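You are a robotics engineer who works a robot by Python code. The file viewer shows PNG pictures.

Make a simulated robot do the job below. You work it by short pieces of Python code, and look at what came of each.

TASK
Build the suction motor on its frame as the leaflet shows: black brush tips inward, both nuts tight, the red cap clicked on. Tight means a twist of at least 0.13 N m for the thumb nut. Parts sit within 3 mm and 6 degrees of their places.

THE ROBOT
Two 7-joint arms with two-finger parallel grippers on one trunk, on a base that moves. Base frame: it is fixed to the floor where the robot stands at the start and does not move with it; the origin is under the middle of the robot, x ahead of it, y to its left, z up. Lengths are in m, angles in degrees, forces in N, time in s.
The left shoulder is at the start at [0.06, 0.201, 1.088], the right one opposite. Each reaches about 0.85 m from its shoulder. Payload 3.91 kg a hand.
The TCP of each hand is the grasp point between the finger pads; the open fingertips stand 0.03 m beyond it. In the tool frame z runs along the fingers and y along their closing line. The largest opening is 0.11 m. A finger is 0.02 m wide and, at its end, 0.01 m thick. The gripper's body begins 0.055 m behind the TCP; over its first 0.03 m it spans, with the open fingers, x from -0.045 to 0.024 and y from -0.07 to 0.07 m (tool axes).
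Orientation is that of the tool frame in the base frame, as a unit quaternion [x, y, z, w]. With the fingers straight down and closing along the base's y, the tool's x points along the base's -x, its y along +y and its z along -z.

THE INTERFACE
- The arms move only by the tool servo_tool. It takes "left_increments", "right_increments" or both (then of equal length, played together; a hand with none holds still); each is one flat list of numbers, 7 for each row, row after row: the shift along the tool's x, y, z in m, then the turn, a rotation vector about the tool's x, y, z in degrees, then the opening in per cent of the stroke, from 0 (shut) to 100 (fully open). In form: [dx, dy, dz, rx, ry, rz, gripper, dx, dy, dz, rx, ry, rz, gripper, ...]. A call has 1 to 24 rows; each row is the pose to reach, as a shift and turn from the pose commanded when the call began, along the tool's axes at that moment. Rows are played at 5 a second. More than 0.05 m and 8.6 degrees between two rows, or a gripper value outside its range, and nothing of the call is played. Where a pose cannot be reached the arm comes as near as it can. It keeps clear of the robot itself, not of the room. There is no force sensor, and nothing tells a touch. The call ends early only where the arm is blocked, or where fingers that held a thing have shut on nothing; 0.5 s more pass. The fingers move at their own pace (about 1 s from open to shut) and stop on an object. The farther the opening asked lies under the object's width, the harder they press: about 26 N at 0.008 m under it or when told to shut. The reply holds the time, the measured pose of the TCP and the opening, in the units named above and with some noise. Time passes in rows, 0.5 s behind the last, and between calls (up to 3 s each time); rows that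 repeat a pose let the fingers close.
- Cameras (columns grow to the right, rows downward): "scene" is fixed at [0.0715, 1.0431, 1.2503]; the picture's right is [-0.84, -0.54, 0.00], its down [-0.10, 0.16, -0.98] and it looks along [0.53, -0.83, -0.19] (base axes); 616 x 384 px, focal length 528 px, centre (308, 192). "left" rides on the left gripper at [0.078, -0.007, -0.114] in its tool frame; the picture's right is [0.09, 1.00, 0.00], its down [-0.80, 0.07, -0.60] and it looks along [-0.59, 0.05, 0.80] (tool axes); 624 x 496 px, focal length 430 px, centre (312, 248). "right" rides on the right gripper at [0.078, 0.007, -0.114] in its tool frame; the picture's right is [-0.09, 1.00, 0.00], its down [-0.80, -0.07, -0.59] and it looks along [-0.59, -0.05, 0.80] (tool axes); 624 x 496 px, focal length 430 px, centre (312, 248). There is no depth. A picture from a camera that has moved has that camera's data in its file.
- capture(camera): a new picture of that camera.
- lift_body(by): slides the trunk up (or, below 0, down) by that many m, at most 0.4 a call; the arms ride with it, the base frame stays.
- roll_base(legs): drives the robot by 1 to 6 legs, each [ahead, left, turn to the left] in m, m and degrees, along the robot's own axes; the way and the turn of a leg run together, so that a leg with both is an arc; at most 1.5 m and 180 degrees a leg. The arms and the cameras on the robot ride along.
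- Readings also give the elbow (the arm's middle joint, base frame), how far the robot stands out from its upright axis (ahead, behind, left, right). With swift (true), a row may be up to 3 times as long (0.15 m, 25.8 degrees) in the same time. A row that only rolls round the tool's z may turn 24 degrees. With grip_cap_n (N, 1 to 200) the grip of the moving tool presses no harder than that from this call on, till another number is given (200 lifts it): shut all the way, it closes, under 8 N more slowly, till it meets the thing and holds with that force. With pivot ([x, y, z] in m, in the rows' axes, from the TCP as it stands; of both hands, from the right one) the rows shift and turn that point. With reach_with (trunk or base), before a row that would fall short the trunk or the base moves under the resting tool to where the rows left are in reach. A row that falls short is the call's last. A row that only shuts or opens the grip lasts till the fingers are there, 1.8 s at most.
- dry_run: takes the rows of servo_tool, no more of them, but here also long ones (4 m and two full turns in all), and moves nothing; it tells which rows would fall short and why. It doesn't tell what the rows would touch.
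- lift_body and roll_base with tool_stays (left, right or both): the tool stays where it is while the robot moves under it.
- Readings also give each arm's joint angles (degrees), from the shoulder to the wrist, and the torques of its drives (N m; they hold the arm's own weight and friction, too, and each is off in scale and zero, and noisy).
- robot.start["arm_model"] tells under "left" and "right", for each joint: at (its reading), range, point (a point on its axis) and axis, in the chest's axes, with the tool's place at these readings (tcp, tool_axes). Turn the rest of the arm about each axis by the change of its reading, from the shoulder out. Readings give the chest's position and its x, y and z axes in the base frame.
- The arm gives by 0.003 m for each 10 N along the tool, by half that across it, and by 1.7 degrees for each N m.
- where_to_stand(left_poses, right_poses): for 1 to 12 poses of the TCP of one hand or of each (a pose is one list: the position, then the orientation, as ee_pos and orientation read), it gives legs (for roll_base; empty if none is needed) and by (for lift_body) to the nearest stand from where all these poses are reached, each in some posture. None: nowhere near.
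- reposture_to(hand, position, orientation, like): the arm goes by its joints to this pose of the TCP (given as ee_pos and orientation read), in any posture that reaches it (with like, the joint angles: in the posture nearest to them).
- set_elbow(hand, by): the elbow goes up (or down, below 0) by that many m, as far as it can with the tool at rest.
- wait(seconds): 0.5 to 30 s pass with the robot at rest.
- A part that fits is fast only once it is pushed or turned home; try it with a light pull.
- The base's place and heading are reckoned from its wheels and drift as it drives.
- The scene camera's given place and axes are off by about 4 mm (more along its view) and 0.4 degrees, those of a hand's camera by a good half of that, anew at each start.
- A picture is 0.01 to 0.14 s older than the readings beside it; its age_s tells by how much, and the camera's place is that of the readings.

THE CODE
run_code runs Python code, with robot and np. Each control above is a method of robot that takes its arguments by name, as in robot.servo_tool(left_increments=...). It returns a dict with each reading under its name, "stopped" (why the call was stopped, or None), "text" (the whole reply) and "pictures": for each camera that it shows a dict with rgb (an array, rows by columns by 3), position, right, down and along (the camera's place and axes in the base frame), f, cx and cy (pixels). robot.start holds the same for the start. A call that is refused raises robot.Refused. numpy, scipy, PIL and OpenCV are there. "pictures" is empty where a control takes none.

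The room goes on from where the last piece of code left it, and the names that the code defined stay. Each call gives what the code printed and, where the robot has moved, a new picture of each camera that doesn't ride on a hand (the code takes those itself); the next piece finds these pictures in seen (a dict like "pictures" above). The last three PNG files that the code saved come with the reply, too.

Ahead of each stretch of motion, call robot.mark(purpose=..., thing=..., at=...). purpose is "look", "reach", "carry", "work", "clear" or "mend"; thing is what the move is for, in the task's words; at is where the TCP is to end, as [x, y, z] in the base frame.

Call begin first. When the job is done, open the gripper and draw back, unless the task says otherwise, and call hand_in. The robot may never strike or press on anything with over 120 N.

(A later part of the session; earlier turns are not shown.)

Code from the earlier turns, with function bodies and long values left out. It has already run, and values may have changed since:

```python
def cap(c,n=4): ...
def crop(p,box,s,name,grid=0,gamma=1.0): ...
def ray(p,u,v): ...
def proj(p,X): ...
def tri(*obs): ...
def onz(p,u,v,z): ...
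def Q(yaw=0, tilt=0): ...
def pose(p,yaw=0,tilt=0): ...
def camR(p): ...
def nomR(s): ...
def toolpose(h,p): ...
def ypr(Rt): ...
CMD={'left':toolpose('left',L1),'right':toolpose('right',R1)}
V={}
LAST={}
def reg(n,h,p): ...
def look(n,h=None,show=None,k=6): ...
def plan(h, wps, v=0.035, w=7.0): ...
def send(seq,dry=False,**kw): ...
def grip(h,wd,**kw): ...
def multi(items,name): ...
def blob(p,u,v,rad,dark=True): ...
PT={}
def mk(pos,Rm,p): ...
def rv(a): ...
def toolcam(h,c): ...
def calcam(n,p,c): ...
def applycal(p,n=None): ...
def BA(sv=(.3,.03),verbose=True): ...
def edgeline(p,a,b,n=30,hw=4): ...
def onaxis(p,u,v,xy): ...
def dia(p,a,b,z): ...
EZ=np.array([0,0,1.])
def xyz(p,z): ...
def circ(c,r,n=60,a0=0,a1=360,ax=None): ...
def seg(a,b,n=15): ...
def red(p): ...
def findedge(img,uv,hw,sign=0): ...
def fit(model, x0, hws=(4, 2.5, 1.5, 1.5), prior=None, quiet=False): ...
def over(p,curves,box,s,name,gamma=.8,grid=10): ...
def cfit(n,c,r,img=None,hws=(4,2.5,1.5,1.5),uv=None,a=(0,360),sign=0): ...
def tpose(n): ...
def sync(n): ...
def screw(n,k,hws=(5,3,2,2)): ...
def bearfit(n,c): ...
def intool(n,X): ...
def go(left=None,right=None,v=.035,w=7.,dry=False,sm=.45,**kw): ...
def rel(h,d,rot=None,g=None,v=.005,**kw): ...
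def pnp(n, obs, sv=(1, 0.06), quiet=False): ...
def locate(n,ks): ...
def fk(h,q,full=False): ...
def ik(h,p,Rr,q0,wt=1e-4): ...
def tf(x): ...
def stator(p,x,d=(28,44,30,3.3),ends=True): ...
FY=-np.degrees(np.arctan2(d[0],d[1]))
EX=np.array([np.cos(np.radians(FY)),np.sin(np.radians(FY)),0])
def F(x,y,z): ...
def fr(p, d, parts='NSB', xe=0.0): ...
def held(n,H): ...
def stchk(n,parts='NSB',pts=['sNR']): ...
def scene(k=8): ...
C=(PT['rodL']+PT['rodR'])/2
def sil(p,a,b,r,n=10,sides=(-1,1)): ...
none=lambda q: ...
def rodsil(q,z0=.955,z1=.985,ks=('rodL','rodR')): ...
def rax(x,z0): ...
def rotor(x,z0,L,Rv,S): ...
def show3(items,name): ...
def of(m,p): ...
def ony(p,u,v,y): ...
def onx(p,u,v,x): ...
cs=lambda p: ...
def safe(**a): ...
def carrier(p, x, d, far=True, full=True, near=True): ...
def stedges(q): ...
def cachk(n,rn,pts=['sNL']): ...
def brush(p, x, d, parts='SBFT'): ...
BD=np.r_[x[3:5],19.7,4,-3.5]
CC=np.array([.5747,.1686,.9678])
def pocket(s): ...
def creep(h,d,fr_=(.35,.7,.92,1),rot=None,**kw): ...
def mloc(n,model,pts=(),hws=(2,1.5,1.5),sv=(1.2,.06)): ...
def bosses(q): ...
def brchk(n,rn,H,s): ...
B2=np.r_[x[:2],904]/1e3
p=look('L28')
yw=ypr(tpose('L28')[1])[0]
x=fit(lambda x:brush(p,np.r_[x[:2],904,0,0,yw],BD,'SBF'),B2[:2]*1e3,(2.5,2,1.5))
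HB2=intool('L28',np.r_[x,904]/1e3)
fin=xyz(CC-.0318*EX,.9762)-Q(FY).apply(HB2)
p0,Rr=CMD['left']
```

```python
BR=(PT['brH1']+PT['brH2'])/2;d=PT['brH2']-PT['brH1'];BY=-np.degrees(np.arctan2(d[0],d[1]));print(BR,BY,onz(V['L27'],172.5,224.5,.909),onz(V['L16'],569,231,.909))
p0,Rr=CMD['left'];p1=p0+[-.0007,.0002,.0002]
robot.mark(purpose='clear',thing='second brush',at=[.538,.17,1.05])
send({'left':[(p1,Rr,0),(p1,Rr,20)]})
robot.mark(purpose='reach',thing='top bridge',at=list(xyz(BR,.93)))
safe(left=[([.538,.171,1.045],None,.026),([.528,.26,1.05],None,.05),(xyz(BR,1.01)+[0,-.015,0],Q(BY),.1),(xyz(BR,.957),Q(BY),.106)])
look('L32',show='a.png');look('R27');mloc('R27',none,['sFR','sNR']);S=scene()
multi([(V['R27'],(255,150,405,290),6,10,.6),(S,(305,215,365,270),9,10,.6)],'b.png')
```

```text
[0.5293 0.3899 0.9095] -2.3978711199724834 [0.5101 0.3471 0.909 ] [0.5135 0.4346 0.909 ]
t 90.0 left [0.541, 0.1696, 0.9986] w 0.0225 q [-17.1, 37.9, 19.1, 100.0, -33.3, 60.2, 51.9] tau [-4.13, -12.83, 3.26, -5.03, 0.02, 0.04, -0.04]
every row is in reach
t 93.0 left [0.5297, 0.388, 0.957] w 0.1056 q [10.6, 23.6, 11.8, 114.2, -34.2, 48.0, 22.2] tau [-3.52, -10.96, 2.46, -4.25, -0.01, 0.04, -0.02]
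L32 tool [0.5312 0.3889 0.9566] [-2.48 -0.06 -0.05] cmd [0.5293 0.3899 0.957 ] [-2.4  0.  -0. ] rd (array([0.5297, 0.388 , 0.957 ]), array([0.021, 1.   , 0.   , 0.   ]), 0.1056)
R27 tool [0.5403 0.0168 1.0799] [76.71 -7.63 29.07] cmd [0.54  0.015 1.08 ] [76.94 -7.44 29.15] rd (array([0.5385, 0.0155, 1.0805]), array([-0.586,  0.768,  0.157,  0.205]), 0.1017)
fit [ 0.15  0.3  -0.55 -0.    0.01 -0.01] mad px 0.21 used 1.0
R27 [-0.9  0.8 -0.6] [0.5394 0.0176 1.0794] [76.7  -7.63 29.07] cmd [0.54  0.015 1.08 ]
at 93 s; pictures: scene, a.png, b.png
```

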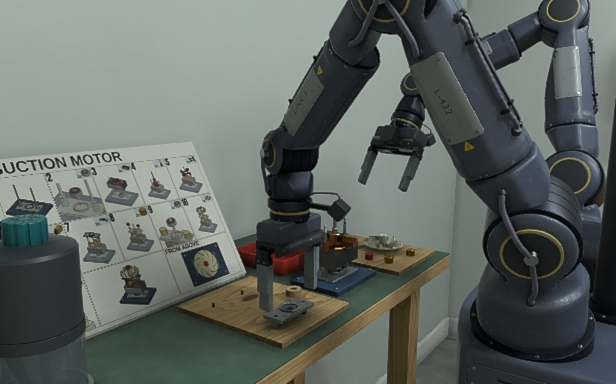

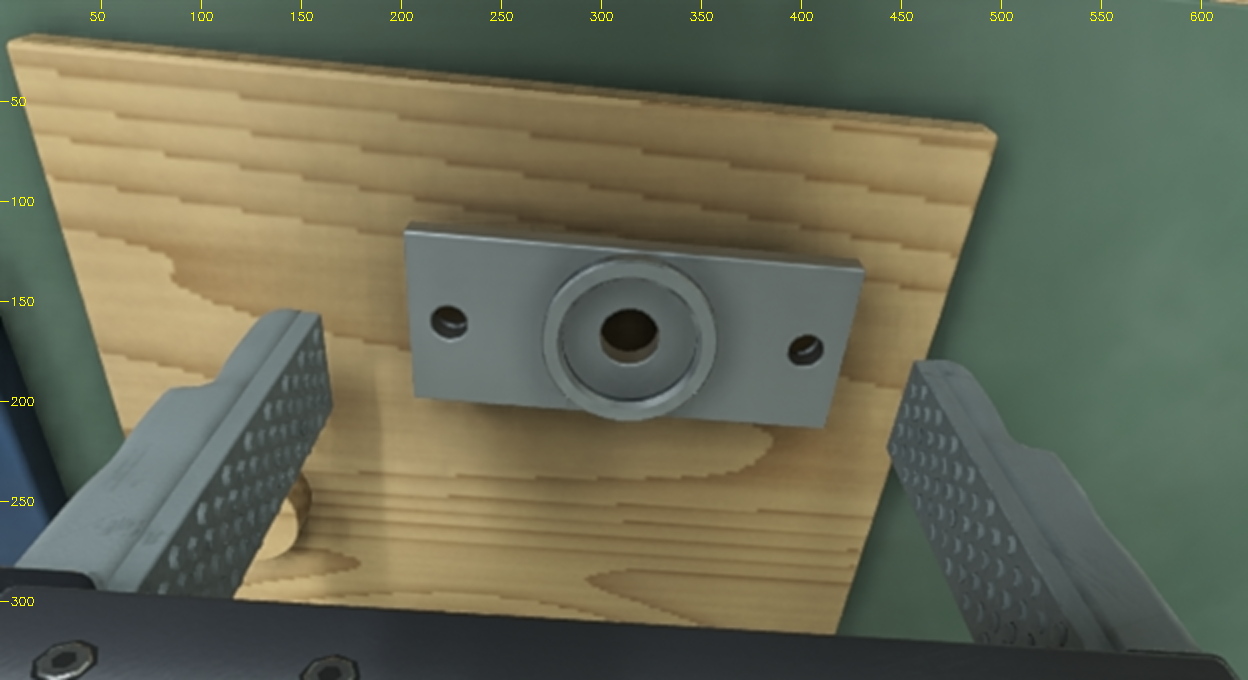

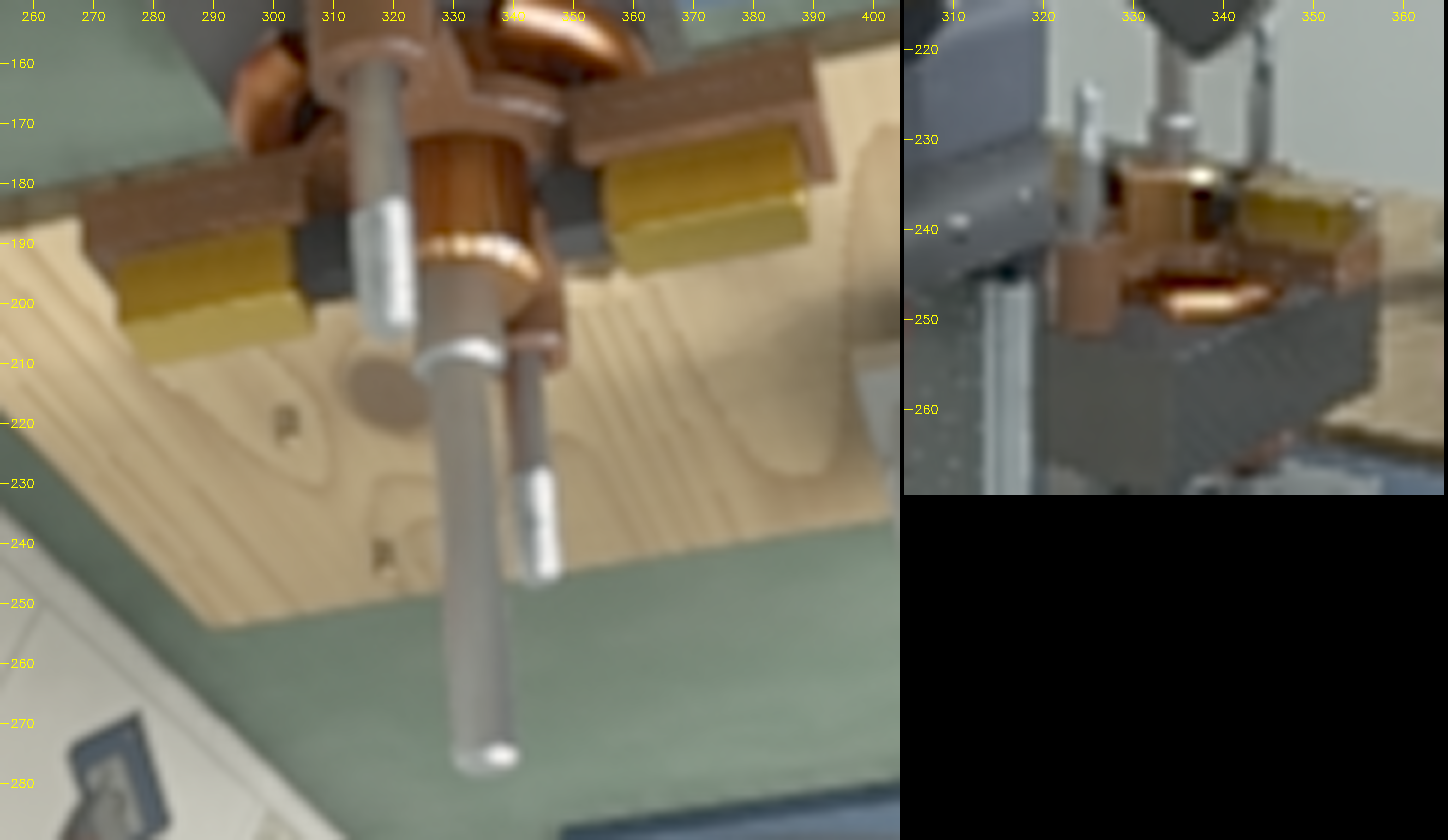

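```python
def bridge(p,x,d,ends=True,holes=True):
    T=tf(x);a,b,r,rc=np.array(d)/1e3
    c=([circ([0,s*.036,0],r,20) for s in(-1,1)]+[circ([0,0,0],rc,14,110,250)]) if holes else []
    c+=[seg([t*a,s*.02,0],[t*a,s*(b-.003),0],12) for s in(-1,1) for t in(-1,1)]
    c+=[seg([-a+.002,s*b,0],[a-.002 if ends else -.011,s*b,0],10) for s in(-1,1)]
    return [(p,T(k)) for k in c]
mloc('L32',none,['brH1','brH2']);p=V['L32']
x=fit(lambda x:bridge(p,np.r_[x[:2],909.4,0,0,x[2]],x[3:]),np.r_[BR[:2]*1e3,BY,18,44,3.5,6],(3,2,1.5));GD=x[3:];GX=np.r_[x[:2],909.4,0,0,x[2]]
e=tpose('L32')[0]-CMD['left'][0];print(e)
g=xyz(BR,.9285)-.5*e
safe(left=[(g,Q(BY),.1)],v=.013)
grip('left',0,grip_cap_n=200)
p=look('L33')
x=fit(lambda x:bridge(p,np.r_[x[:3],0,0,x[3]],GD,False),np.r_[GX[:3],GX[5]],(6,4,3,2,1.5));HG=intool('L33',x[:3]/1e3);print(HG)
over(p,[m[1] for m in bridge(p,np.r_[x[:3],0,0,x[3]],GD)],(160,110,460,270),4,'c.png')
assert abs(LAST['left_width']-.0875)<.003 and np.abs(HG-[0,0,.019]).max()<.003
SH=ony(V['R27'],335.5,277,.1683);print(SH)
robot.mark(purpose='carry',thing='top bridge',at=list(xyz(C,1.007)))
hov=xyz((C+SH)/2,1.0394+.005+.005)-Q(FY).apply(HG)-[.0005,-.0003,0]
safe(left=[(g+.04*EZ,None,None,.022),([.545,.31,1.08],Q(FY)),(xyz(hov,1.10)+[-.002,.008,0],None),(hov,None,None,.016)],v=.032,sm=.3)
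look('L34',show='a.png');look('R28',show='b.png')
```

```text
fit [-0.09 -0.13  0.22 -0.    0.    0.01] mad px 0.21 used 1.0
L32 [-0.6 -1.1  0.2] [0.5307 0.3878 0.9568] [-2.48 -0.06 -0.06] cmd [0.5293 0.3899 0.957 ]
fit [529.33 389.89  -2.5   17.9   43.82   3.53   5.92] mad px 0.1 used 1.0
[ 0.0013 -0.0021 -0.0002]
every row is in reach
t 94.2 left [0.5283, 0.3904, 0.9285] w 0.1006 q [10.9, 27.1, 9.9, 115.2, -36.9, 43.6, 23.8] tau [-3.72, -12.16, 2.66, -3.45, -0.01, 0.05, -0.03]
t 95.7 left [0.5283, 0.3905, 0.9287] w 0.0872 q [11.0, 27.1, 9.9, 115.0, -36.6, 43.9, 23.6] tau [-3.95, -11.99, 2.58, -3.3, -0.05, 0.03, -0.01]
L33 tool [0.5297 0.3905 0.9295] [-2.42  0.3  -0.15] cmd [0.5286 0.3909 0.9286] [-2.4  0.  -0. ] rd (array([0.5283, 0.3905, 0.9287]), array([ 0.021,  1.   , -0.001, -0.003]), 0.0872)
fit [529.44 390.51 909.55  -2.38] mad px 0.1 used 0.99
[0.0002 0.0001 0.0199]
[0.5754 0.1683 1.0391]
every row is in reach
t 99.1 left [0.5767, 0.1669, 1.0687] w 0.0872 q [-17.5, 36.5, 20.9, 87.0, -29.5, 73.5, 45.9] tau [-4.48, -13.29, 3.22, -5.34, -0.06, -0.05, -0.02]
L34 tool [0.5774 0.1675 1.0683] [-2.45  0.32 -0.05] cmd [0.5748 0.1685 1.0693] [-2.47  0.   -0.  ] rd (array([0.5767, 0.1669, 1.0687]), array([ 0.021,  1.   , -0.001, -0.003]), 0.0872)
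R28 tool [0.5397 0.0167 1.08  ] [76.76 -7.57 29.24] cmd [0.54  0.015 1.08 ] [76.94 -7.44 29.15] rd (array([0.5381, 0.0156, 1.0807]), array([-0.586,  0.768,  0.158,  0.206]), 0.1017)
at 99 s; pictures: scene, c.png, a.png, b.png
```

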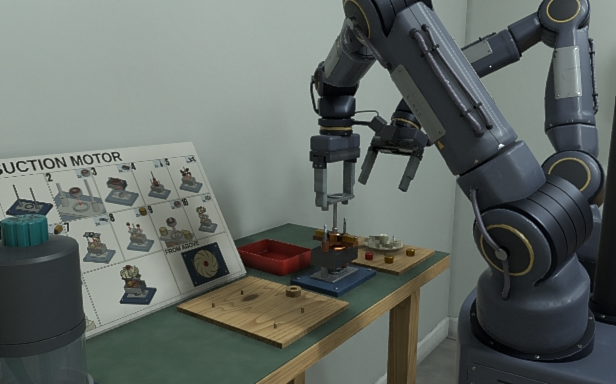

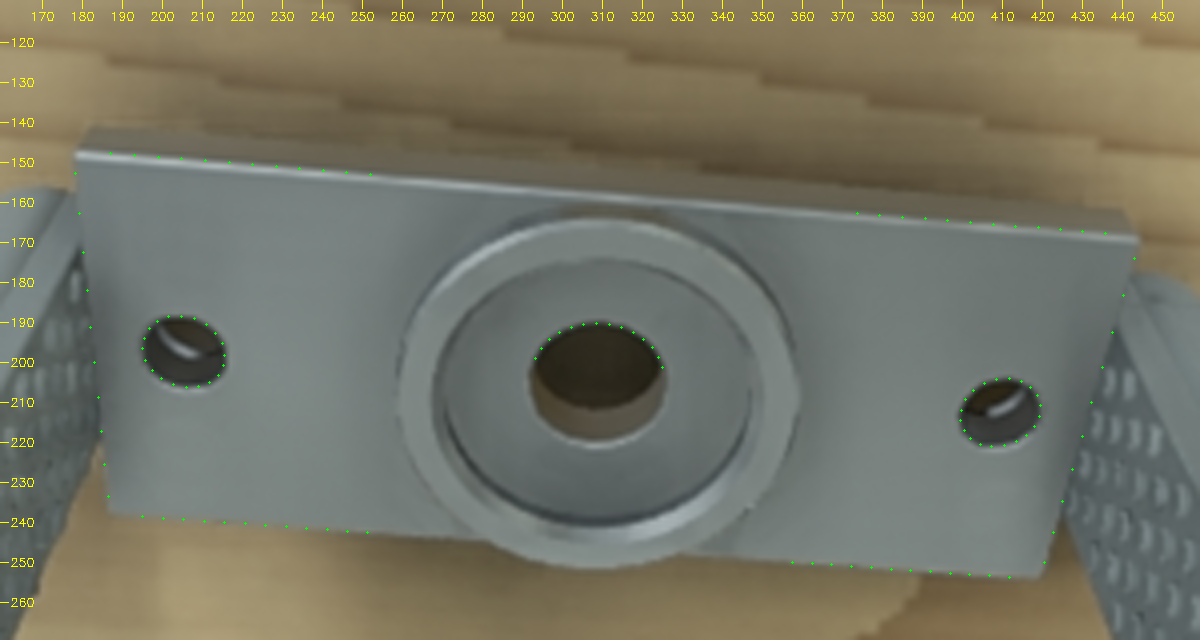

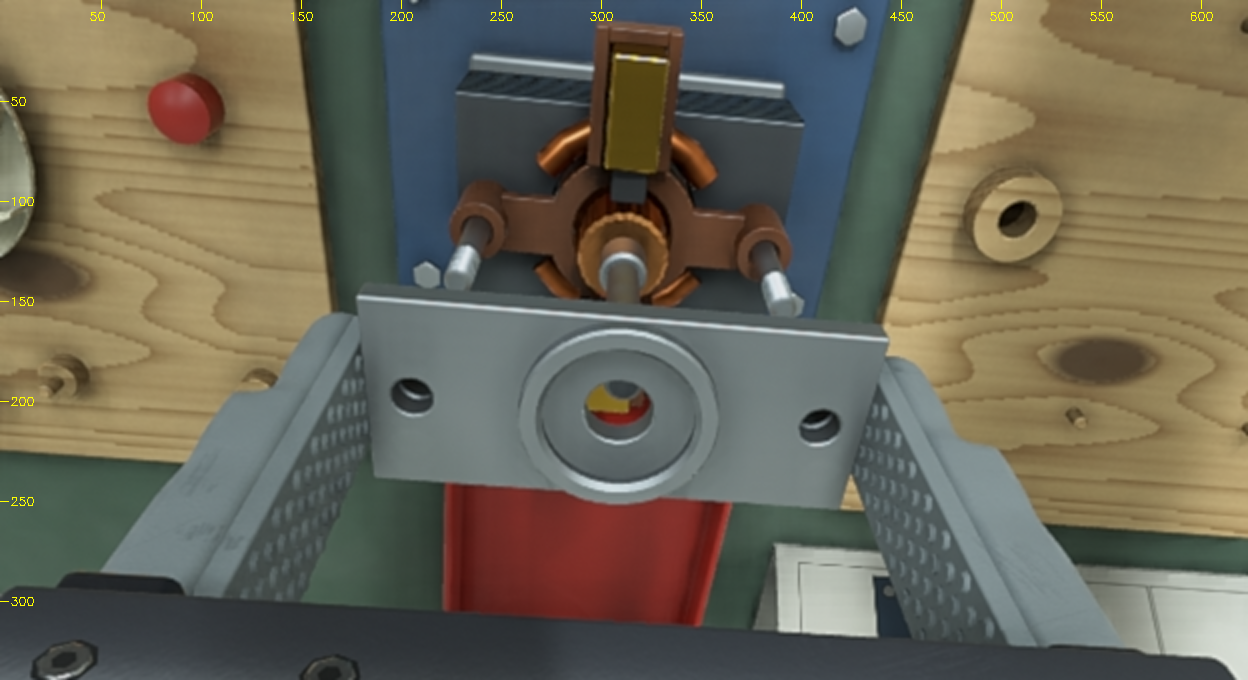

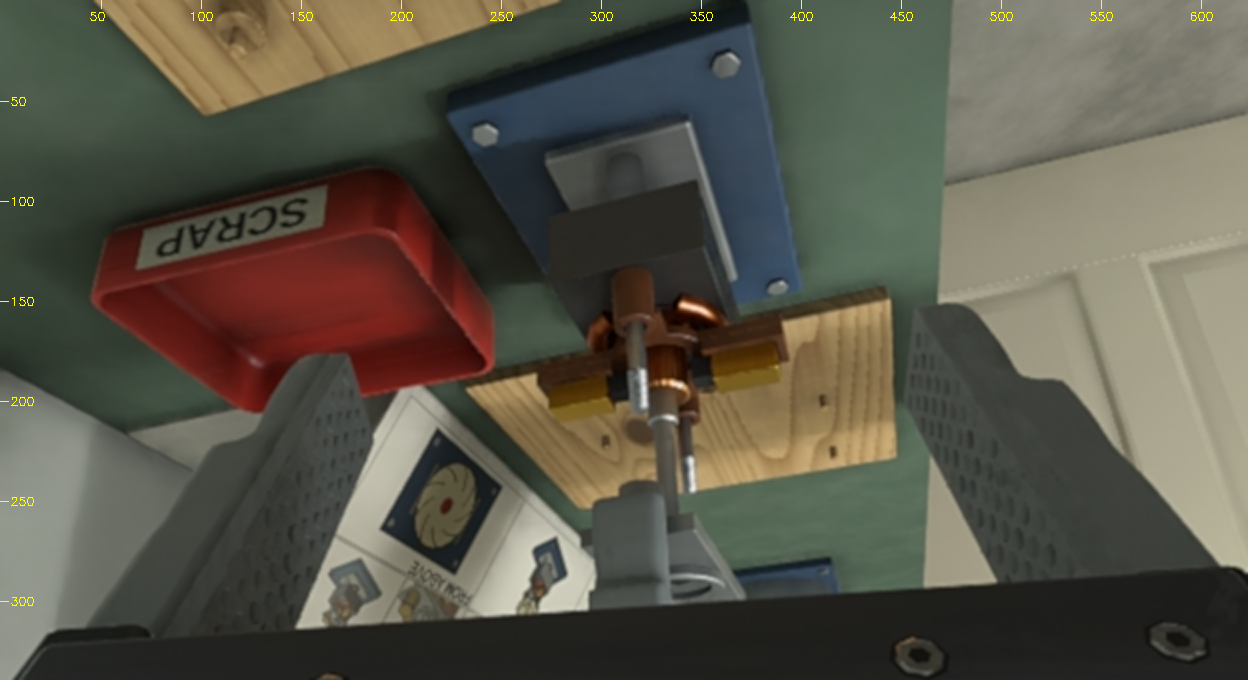

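```python
def gchk(n,rn,pts,holes=True,rods=True):
    c1=mloc(n,lambda q:stedges(q)+(rodsil(q,.973,.985) if rods else []),pts);mloc(rn,none,['sFR','sNR']);p=V[n]
    x=fit(lambda x:bridge(p,x,GD,False,holes),np.r_[held(n,HG)*1e3,0,0,FY],(3,2,1.5,1.5))
    e=tf(x)([[0,-.036,-.02],[0,.036,-.02]])-[PT['rodR'],PT['rodL']];print('sleeve bottoms - rods',e*1e3,intool(n,x[:3]/1e3))
    cc=[m[1] for m in bridge(p,x,GD)]+[tf(x)(circ([0,s*.036,-.02],.007,30)) for s in(-1,1)]
    over(p,c1+cc,(170,10,450,310),4,'a.png');over(V[rn],cc,(260,150,410,300),7,'b.png',.6);return x
x=gchk('L34','R28',['sNL','sFR','rodR'])
e=x[:2]/1e3-SH[:2];print(e)
```

```text
fit [-0.15  0.16  0.19 -0.02  0.    0.04] mad px 0.2 used 0.87
L34 [-0.6  0.2 -0.3] [0.5767 0.1676 1.068 ] [-2.41  0.32 -0.07] cmd [0.5748 0.1685 1.0693]
fit [-0.12 -0.13  0.05 -0.    0.01 -0.01] mad px 0.19 used 1.0
R28 [-0.1 -0.1 -0.9] [0.5396 0.0165 1.0791] [76.75 -7.56 29.24] cmd [0.54  0.015 1.08 ]
fit [ 576.3   167.71 1048.24   -0.23    0.     -2.52] mad px 0.19 used 0.99
sleeve bottoms - rods [[ 1.5219 -0.6738 27.0149]
 [ 1.5763 -0.6935 26.8164]] [0.0003 0.0001 0.0197]
[ 0.0009 -0.0006]
at 99 s; pictures: a.png, b.png
```

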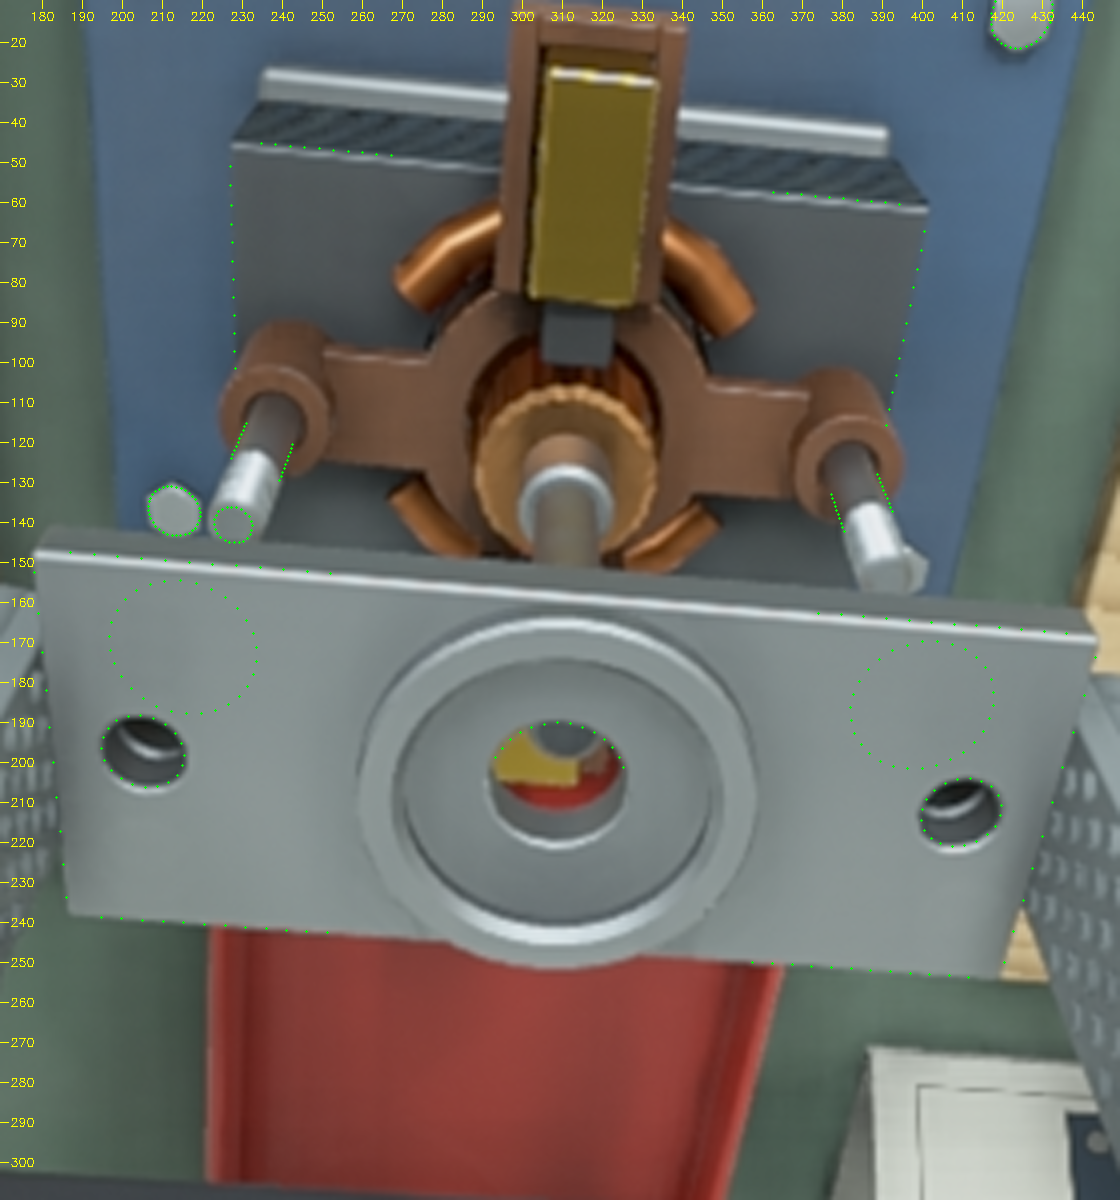

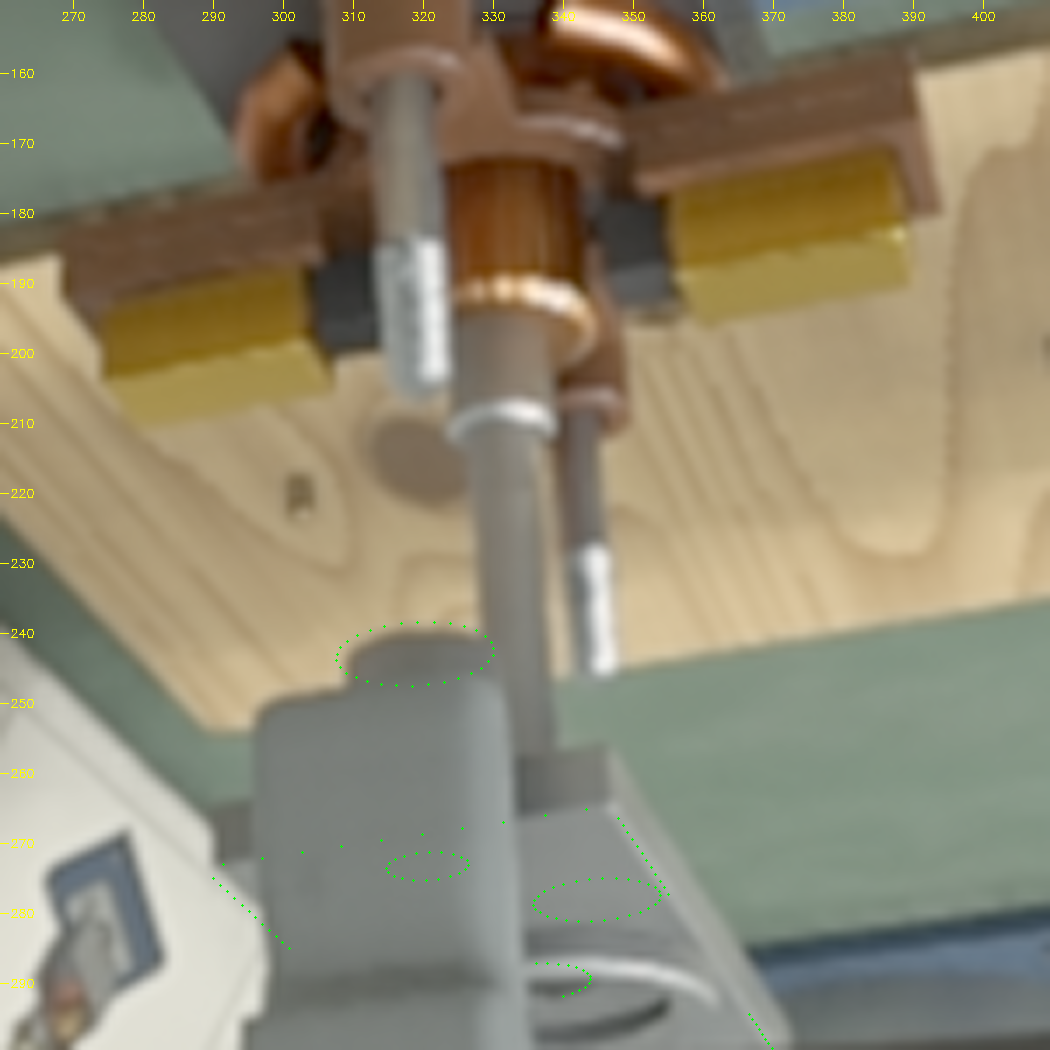

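```python
p0=CMD['left'][0]
go(left=[(p0+[-.0006,.0002,-.0255],None)],v=.007)
look('L35');look('R29');x=gchk('L35','R29',['sNL'],rods=False)
```

```text
t 100.8 left [0.5742, 0.1697, 1.0441] w 0.0872 q [-16.9, 37.8, 20.0, 89.6, -30.5, 69.6, 46.5] tau [-4.21, -13.39, 3.05, -5.7, -0.03, 0.0, -0.07]
L35 tool [0.5754 0.1672 1.0431] [-2.4   0.25 -0.06] cmd [0.5742 0.1687 1.0438] [-2.47  0.   -0.  ] rd (array([0.5742, 0.1697, 1.0441]), array([ 0.021,  1.   , -0.001, -0.003]), 0.0872)
R29 tool [0.5397 0.0168 1.0799] [76.76 -7.57 29.24] cmd [0.54  0.015 1.08 ] [76.94 -7.44 29.15] rd (array([0.5382, 0.0156, 1.0807]), array([-0.586,  0.768,  0.158,  0.206]), 0.1017)
fit [ 0.07  0.12 -1.18  0.01 -0.   -0.02] mad px 0.11 used 0.99
L35 [0.1 1.6 0.3] [0.5755 0.1688 1.0434] [-2.43  0.24 -0.05] cmd [0.5742 0.1687 1.0438]
fit [-0.08 -0.14  0.09 -0.    0.01 -0.01] mad px 0.19 used 1.0
R29 [-0.1 -0.1 -0.9] [0.5396 0.0166 1.079 ] [76.75 -7.56 29.23] cmd [0.54  0.015 1.08 ]
fit [ 575.13  168.91 1023.61   -0.16   -0.15   -2.52] mad px 0.19 used 1.0
sleeve bottoms - rods [[0.4032 0.5466 2.3383]
 [0.4463 0.5278 2.2376]] [0.0003 0.0001 0.0198]
at 101 s; pictures: scene, a.png, b.png
```

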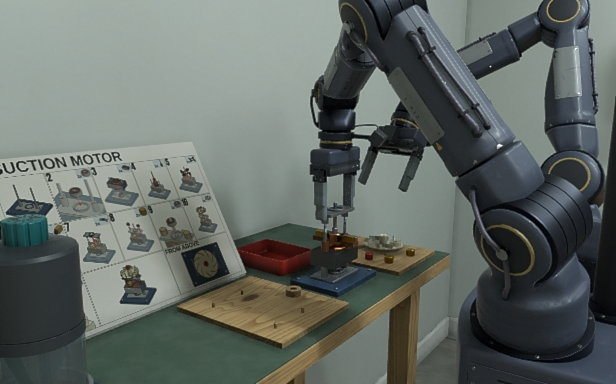

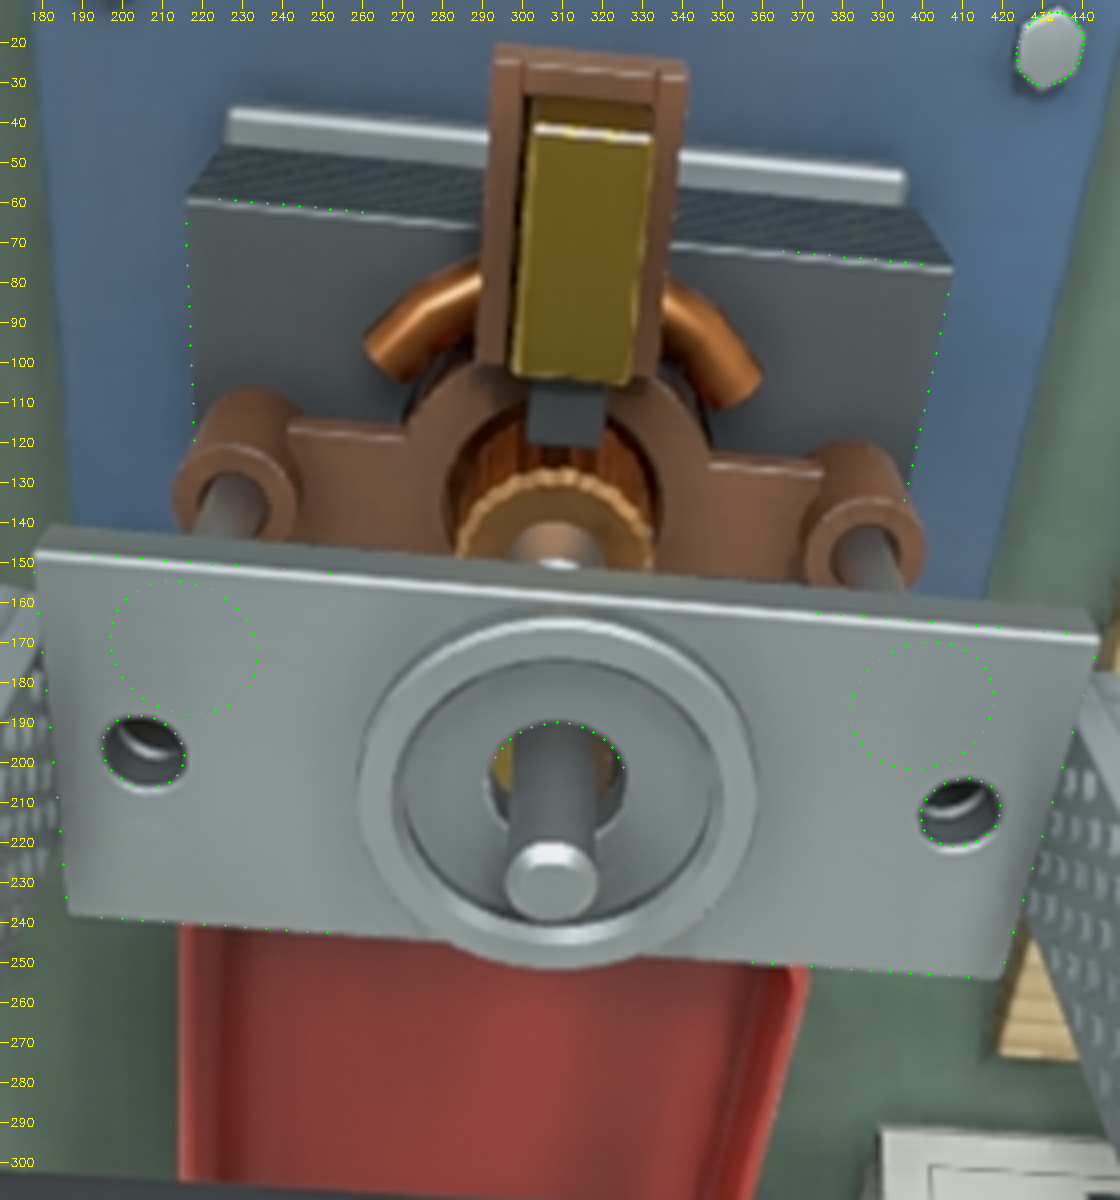

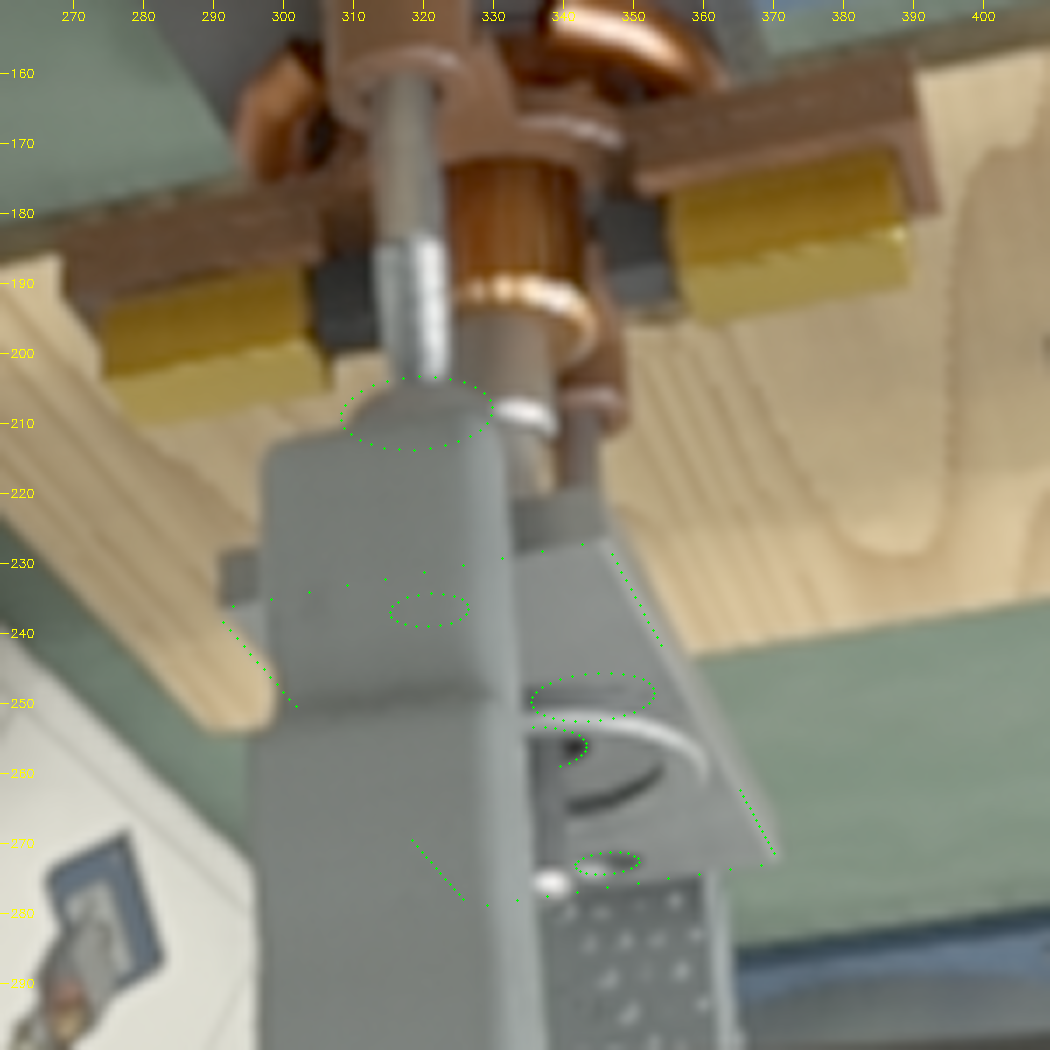

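```python
p0,Rr=CMD['left']
send({'left':[(p0+[-.0001,-.0003,-z],Rr,0) for z in(.0012,.0035,.006,.009,.012)]})
look('L36');look('R30');x=gchk('L36','R30',['sNL'],rods=False)
h=intool('L36',x[:3]/1e3)
if x[2]<1013.2 and abs(h[2]-.0198)<.001 and abs(x[4])<1.5:
    go(left=[(CMD['left'][0]-(x[2]/1e3-.9876)*EZ,None)],v=.005)
    look('L37');look('R31');x=gchk('L37','R31',['sNL','sNR'],holes=False,rods=False)
```

```text
t 102.2 left [0.5741, 0.1692, 1.0311] w 0.0872 q [-16.8, 38.6, 19.5, 91.0, -31.1, 67.5, 47.2] tau [-4.78, -13.23, 3.2, -5.11, 0.08, 0.21, 0.01]
L36 tool [0.5744 0.1685 1.0315] [-2.47  0.18 -0.11] cmd [0.5741 0.1684 1.0318] [-2.47  0.   -0.  ] rd (array([0.5741, 0.1692, 1.0311]), array([ 0.021,  1.   , -0.001, -0.002]), 0.0872)
R30 tool [0.5398 0.0167 1.0799] [76.76 -7.56 29.24] cmd [0.54  0.015 1.08 ] [76.94 -7.44 29.15] rd (array([0.5383, 0.0156, 1.0806]), array([-0.586,  0.768,  0.158,  0.206]), 0.1017)
fit [-0.17 -0.35  0.89  0.01  0.   -0.01] mad px 0.1 used 1.0
L36 [-0.2 -0.3 -0.6] [0.5742 0.1682 1.0308] [-2.48  0.18 -0.1 ] cmd [0.5741 0.1684 1.0318]
fit [-0.04 -0.06  0.01 -0.    0.01 -0.01] mad px 0.2 used 1.0
R30 [-0.  -0.1 -1. ] [0.5397 0.0166 1.0789] [76.74 -7.56 29.24] cmd [0.54  0.015 1.08 ]
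fit [ 573.85  168.24 1011.07   -0.27   -0.2    -2.59] mad px 0.12 used 1.0
sleeve bottoms - rods [[ -0.9063  -0.1593 -10.1327]
 [ -0.7635  -0.1831 -10.3696]] [0.0003 0.0001 0.0198]
t 103.9 left [0.5738, 0.1679, 1.0086] w 0.0872 q [-16.5, 40.4, 18.5, 92.6, -32.2, 64.1, 47.9] tau [-4.36, -13.03, 2.56, -3.95, -0.03, 0.12, 0.01]
L37 tool [0.5747 0.1684 1.0091] [-2.45  0.13 -0.1 ] cmd [0.5741 0.1684 1.0084] [-2.47  0.   -0.  ] rd (array([0.5738, 0.1679, 1.0086]), array([ 0.021,  1.   ,  0.   , -0.002]), 0.0872)
R31 tool [0.5396 0.0167 1.08  ] [76.77 -7.57 29.24] cmd [0.54  0.015 1.08 ] [76.94 -7.44 29.15] rd (array([0.538 , 0.0155, 1.0808]), array([-0.586,  0.768,  0.158,  0.206]), 0.1017)
fit [-0.12 -0.22  0.32  0.2   0.01 -0.02] mad px 0.2 used 0.92
L37 [-0.1 -0.2 -1.2] [0.5746 0.1681 1.0079] [-2.47  0.13  0.09] cmd [0.5741 0.1684 1.0084]
fit [-0.09  0.04 -0.14 -0.    0.01 -0.01] mad px 0.2 used 1.0
R31 [-0.1  0.  -1.1] [0.5395 0.0167 1.0789] [76.75 -7.57 29.24] cmd [0.54  0.015 1.08 ]
fit [574.11 168.31 988.42  -0.1   -0.15  -2.59] mad px 0.09 used 0.99
sleeve bottoms - rods [[ -0.6598  -0.0329 -32.8881]
 [ -0.524   -0.0557 -32.9212]] [0.0004 0.0001 0.0195]
at 104 s; pictures: scene, a.png, b.png
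```

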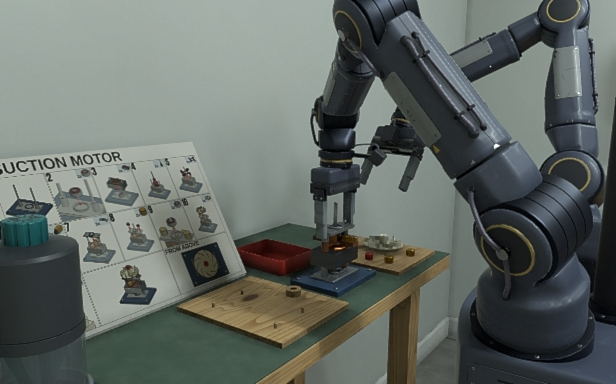

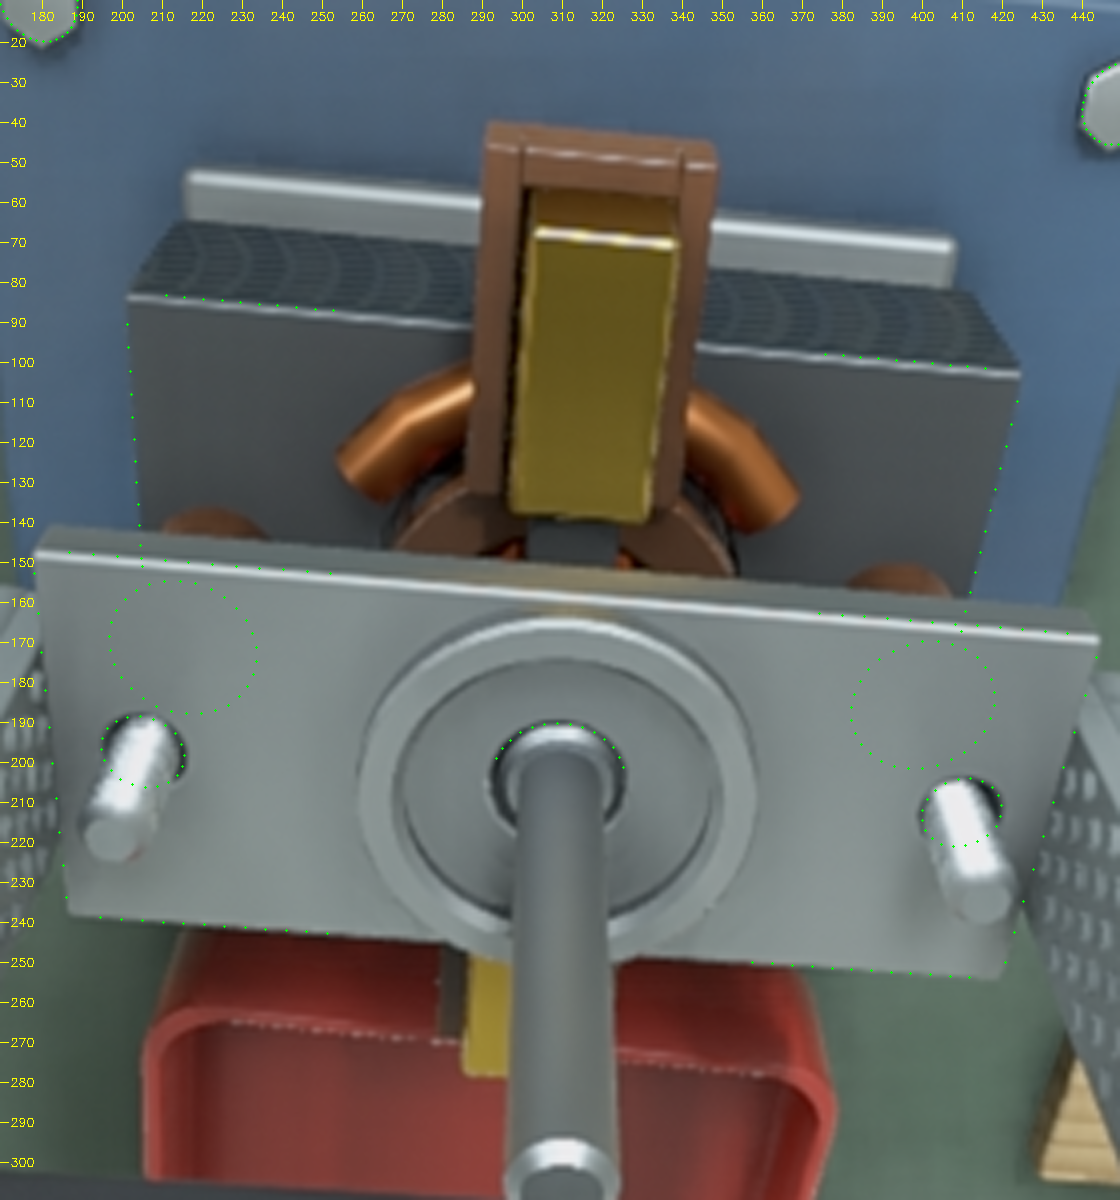

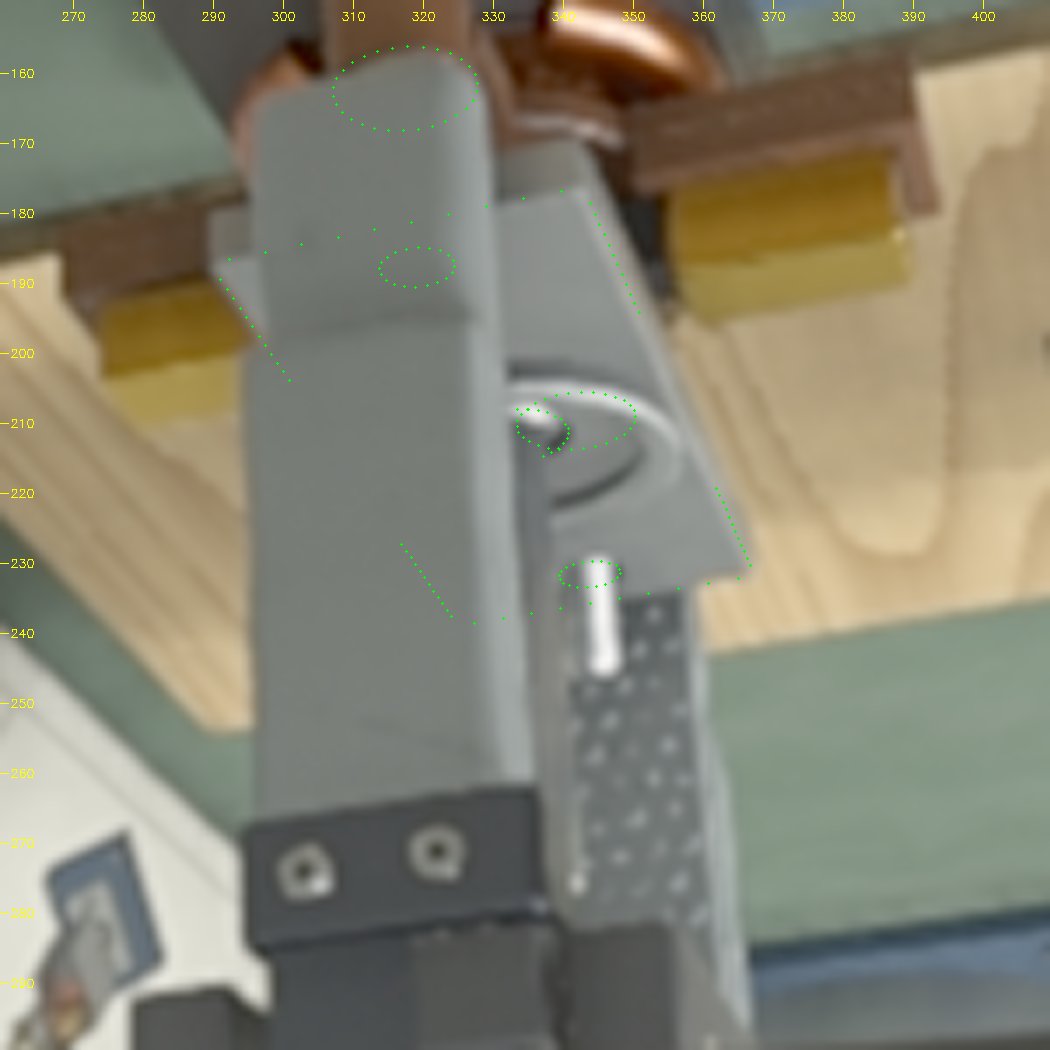

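```python
robot.mark(purpose='clear',thing='top bridge',at=[.625,.365,1.075])
grip('left',.102)
look('L38');look('R32');GXF=gchk('L38','R32',['sNL','sNR'],holes=False,rods=False)
print(PT['nut1'],PT['nut2'])
safe(left=[(xyz(CMD['left'][0],1.083),None),([.59,.25,1.10],Q(-35,10)),([.625,.365,1.075],Q(-105,30))],w=8.3)
robot.mark(purpose='reach',thing='first thumb nut',at=list(xyz(PT['nut1'],.9245)))
safe(right=[(xyz(PT['nut1'],1.0)+[0,-.008,0],Q(120,8),.055),(xyz(PT['nut1'],.948),Q(140,0),.036)],w=8.3)
look('L39',show='a.png');look('R33',show='b.png')
```

```text
t 104.7 left [0.5731, 0.1695, 1.0075] w 0.1022 q [-16.5, 40.5, 18.4, 92.7, -32.3, 63.9, 47.9] tau [-3.9, -14.18, 3.3, -5.24, 0.04, 0.06, -0.09]
L38 tool [0.5762 0.1672 1.007 ] [-2.56  0.32 -0.06] cmd [0.5741 0.1684 1.0084] [-2.47  0.   -0.  ] rd (array([0.5731, 0.1695, 1.0075]), array([ 0.022,  1.   ,  0.   , -0.003]), 0.1022)
R32 tool [0.5397 0.0168 1.08  ] [76.76 -7.56 29.24] cmd [0.54  0.015 1.08 ] [76.94 -7.44 29.15] rd (array([0.5382, 0.0156, 1.0807]), array([-0.586,  0.768,  0.158,  0.206]), 0.1017)
fit [-0.02 -0.03 -0.16  0.06 -0.01  0.01] mad px 0.2 used 0.93
L38 [-1.5  1.5 -0.7] [0.5747 0.1687 1.0063] [-2.55  0.3   0.  ] cmd [0.5741 0.1684 1.0084]
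fit [-0.03 -0.12 -0.06 -0.    0.01 -0.01] mad px 0.2 used 1.0
R32 [-0.  -0.1 -1.1] [0.5396 0.0166 1.079 ] [76.74 -7.56 29.24] cmd [0.54  0.015 1.08 ]
fit [574.25 168.42 988.29  -0.31  -0.13  -2.7 ] mad px 0.03 used 1.0
sleeve bottoms - rods [[ -0.5921   0.009  -32.8819]
 [ -0.3135  -0.0213 -33.1742]] [ 0.0003 -0.0003  0.018 ]
[0.5188 0.0304 0.9031] [ 0.4998 -0.043   0.9028]
every row is in reach
t 108.7 left [0.6241, 0.3655, 1.073] w 0.1022 q [33.8, 37.7, 46.8, 77.9, -16.6, 81.5, -92.5] tau [-3.99, -15.88, 4.87, -4.55, 0.48, 0.12, -0.09]
every row is in reach
t 111.4 right [0.519, 0.0304, 0.9505] w 0.0363 q [-9.2, 30.1, 8.5, 115.1, -33.3, 46.4, -97.6] tau [-3.78, -10.85, 2.06, -3.81, -0.01, 0.09, 0.07]
L39 tool [0.624  0.3644 1.0734] [-103.23    7.74  -29.09] cmd [0.625 0.365 1.075] [-103.06    7.44  -29.15] rd (array([0.6245, 0.3657, 1.0731]), array([ 0.767,  0.586, -0.208,  0.155]), 0.1022)
R33 tool [0.5209 0.0309 0.9492] [139.86   0.08  -0.  ] cmd [0.5188 0.0304 0.948 ] [140.   0.  -0.] rd (array([0.519 , 0.0304, 0.9505]), array([ 0.939, -0.344, -0.001,  0.001]), 0.0363)
at 111 s; pictures: scene, a.png, b.png
```

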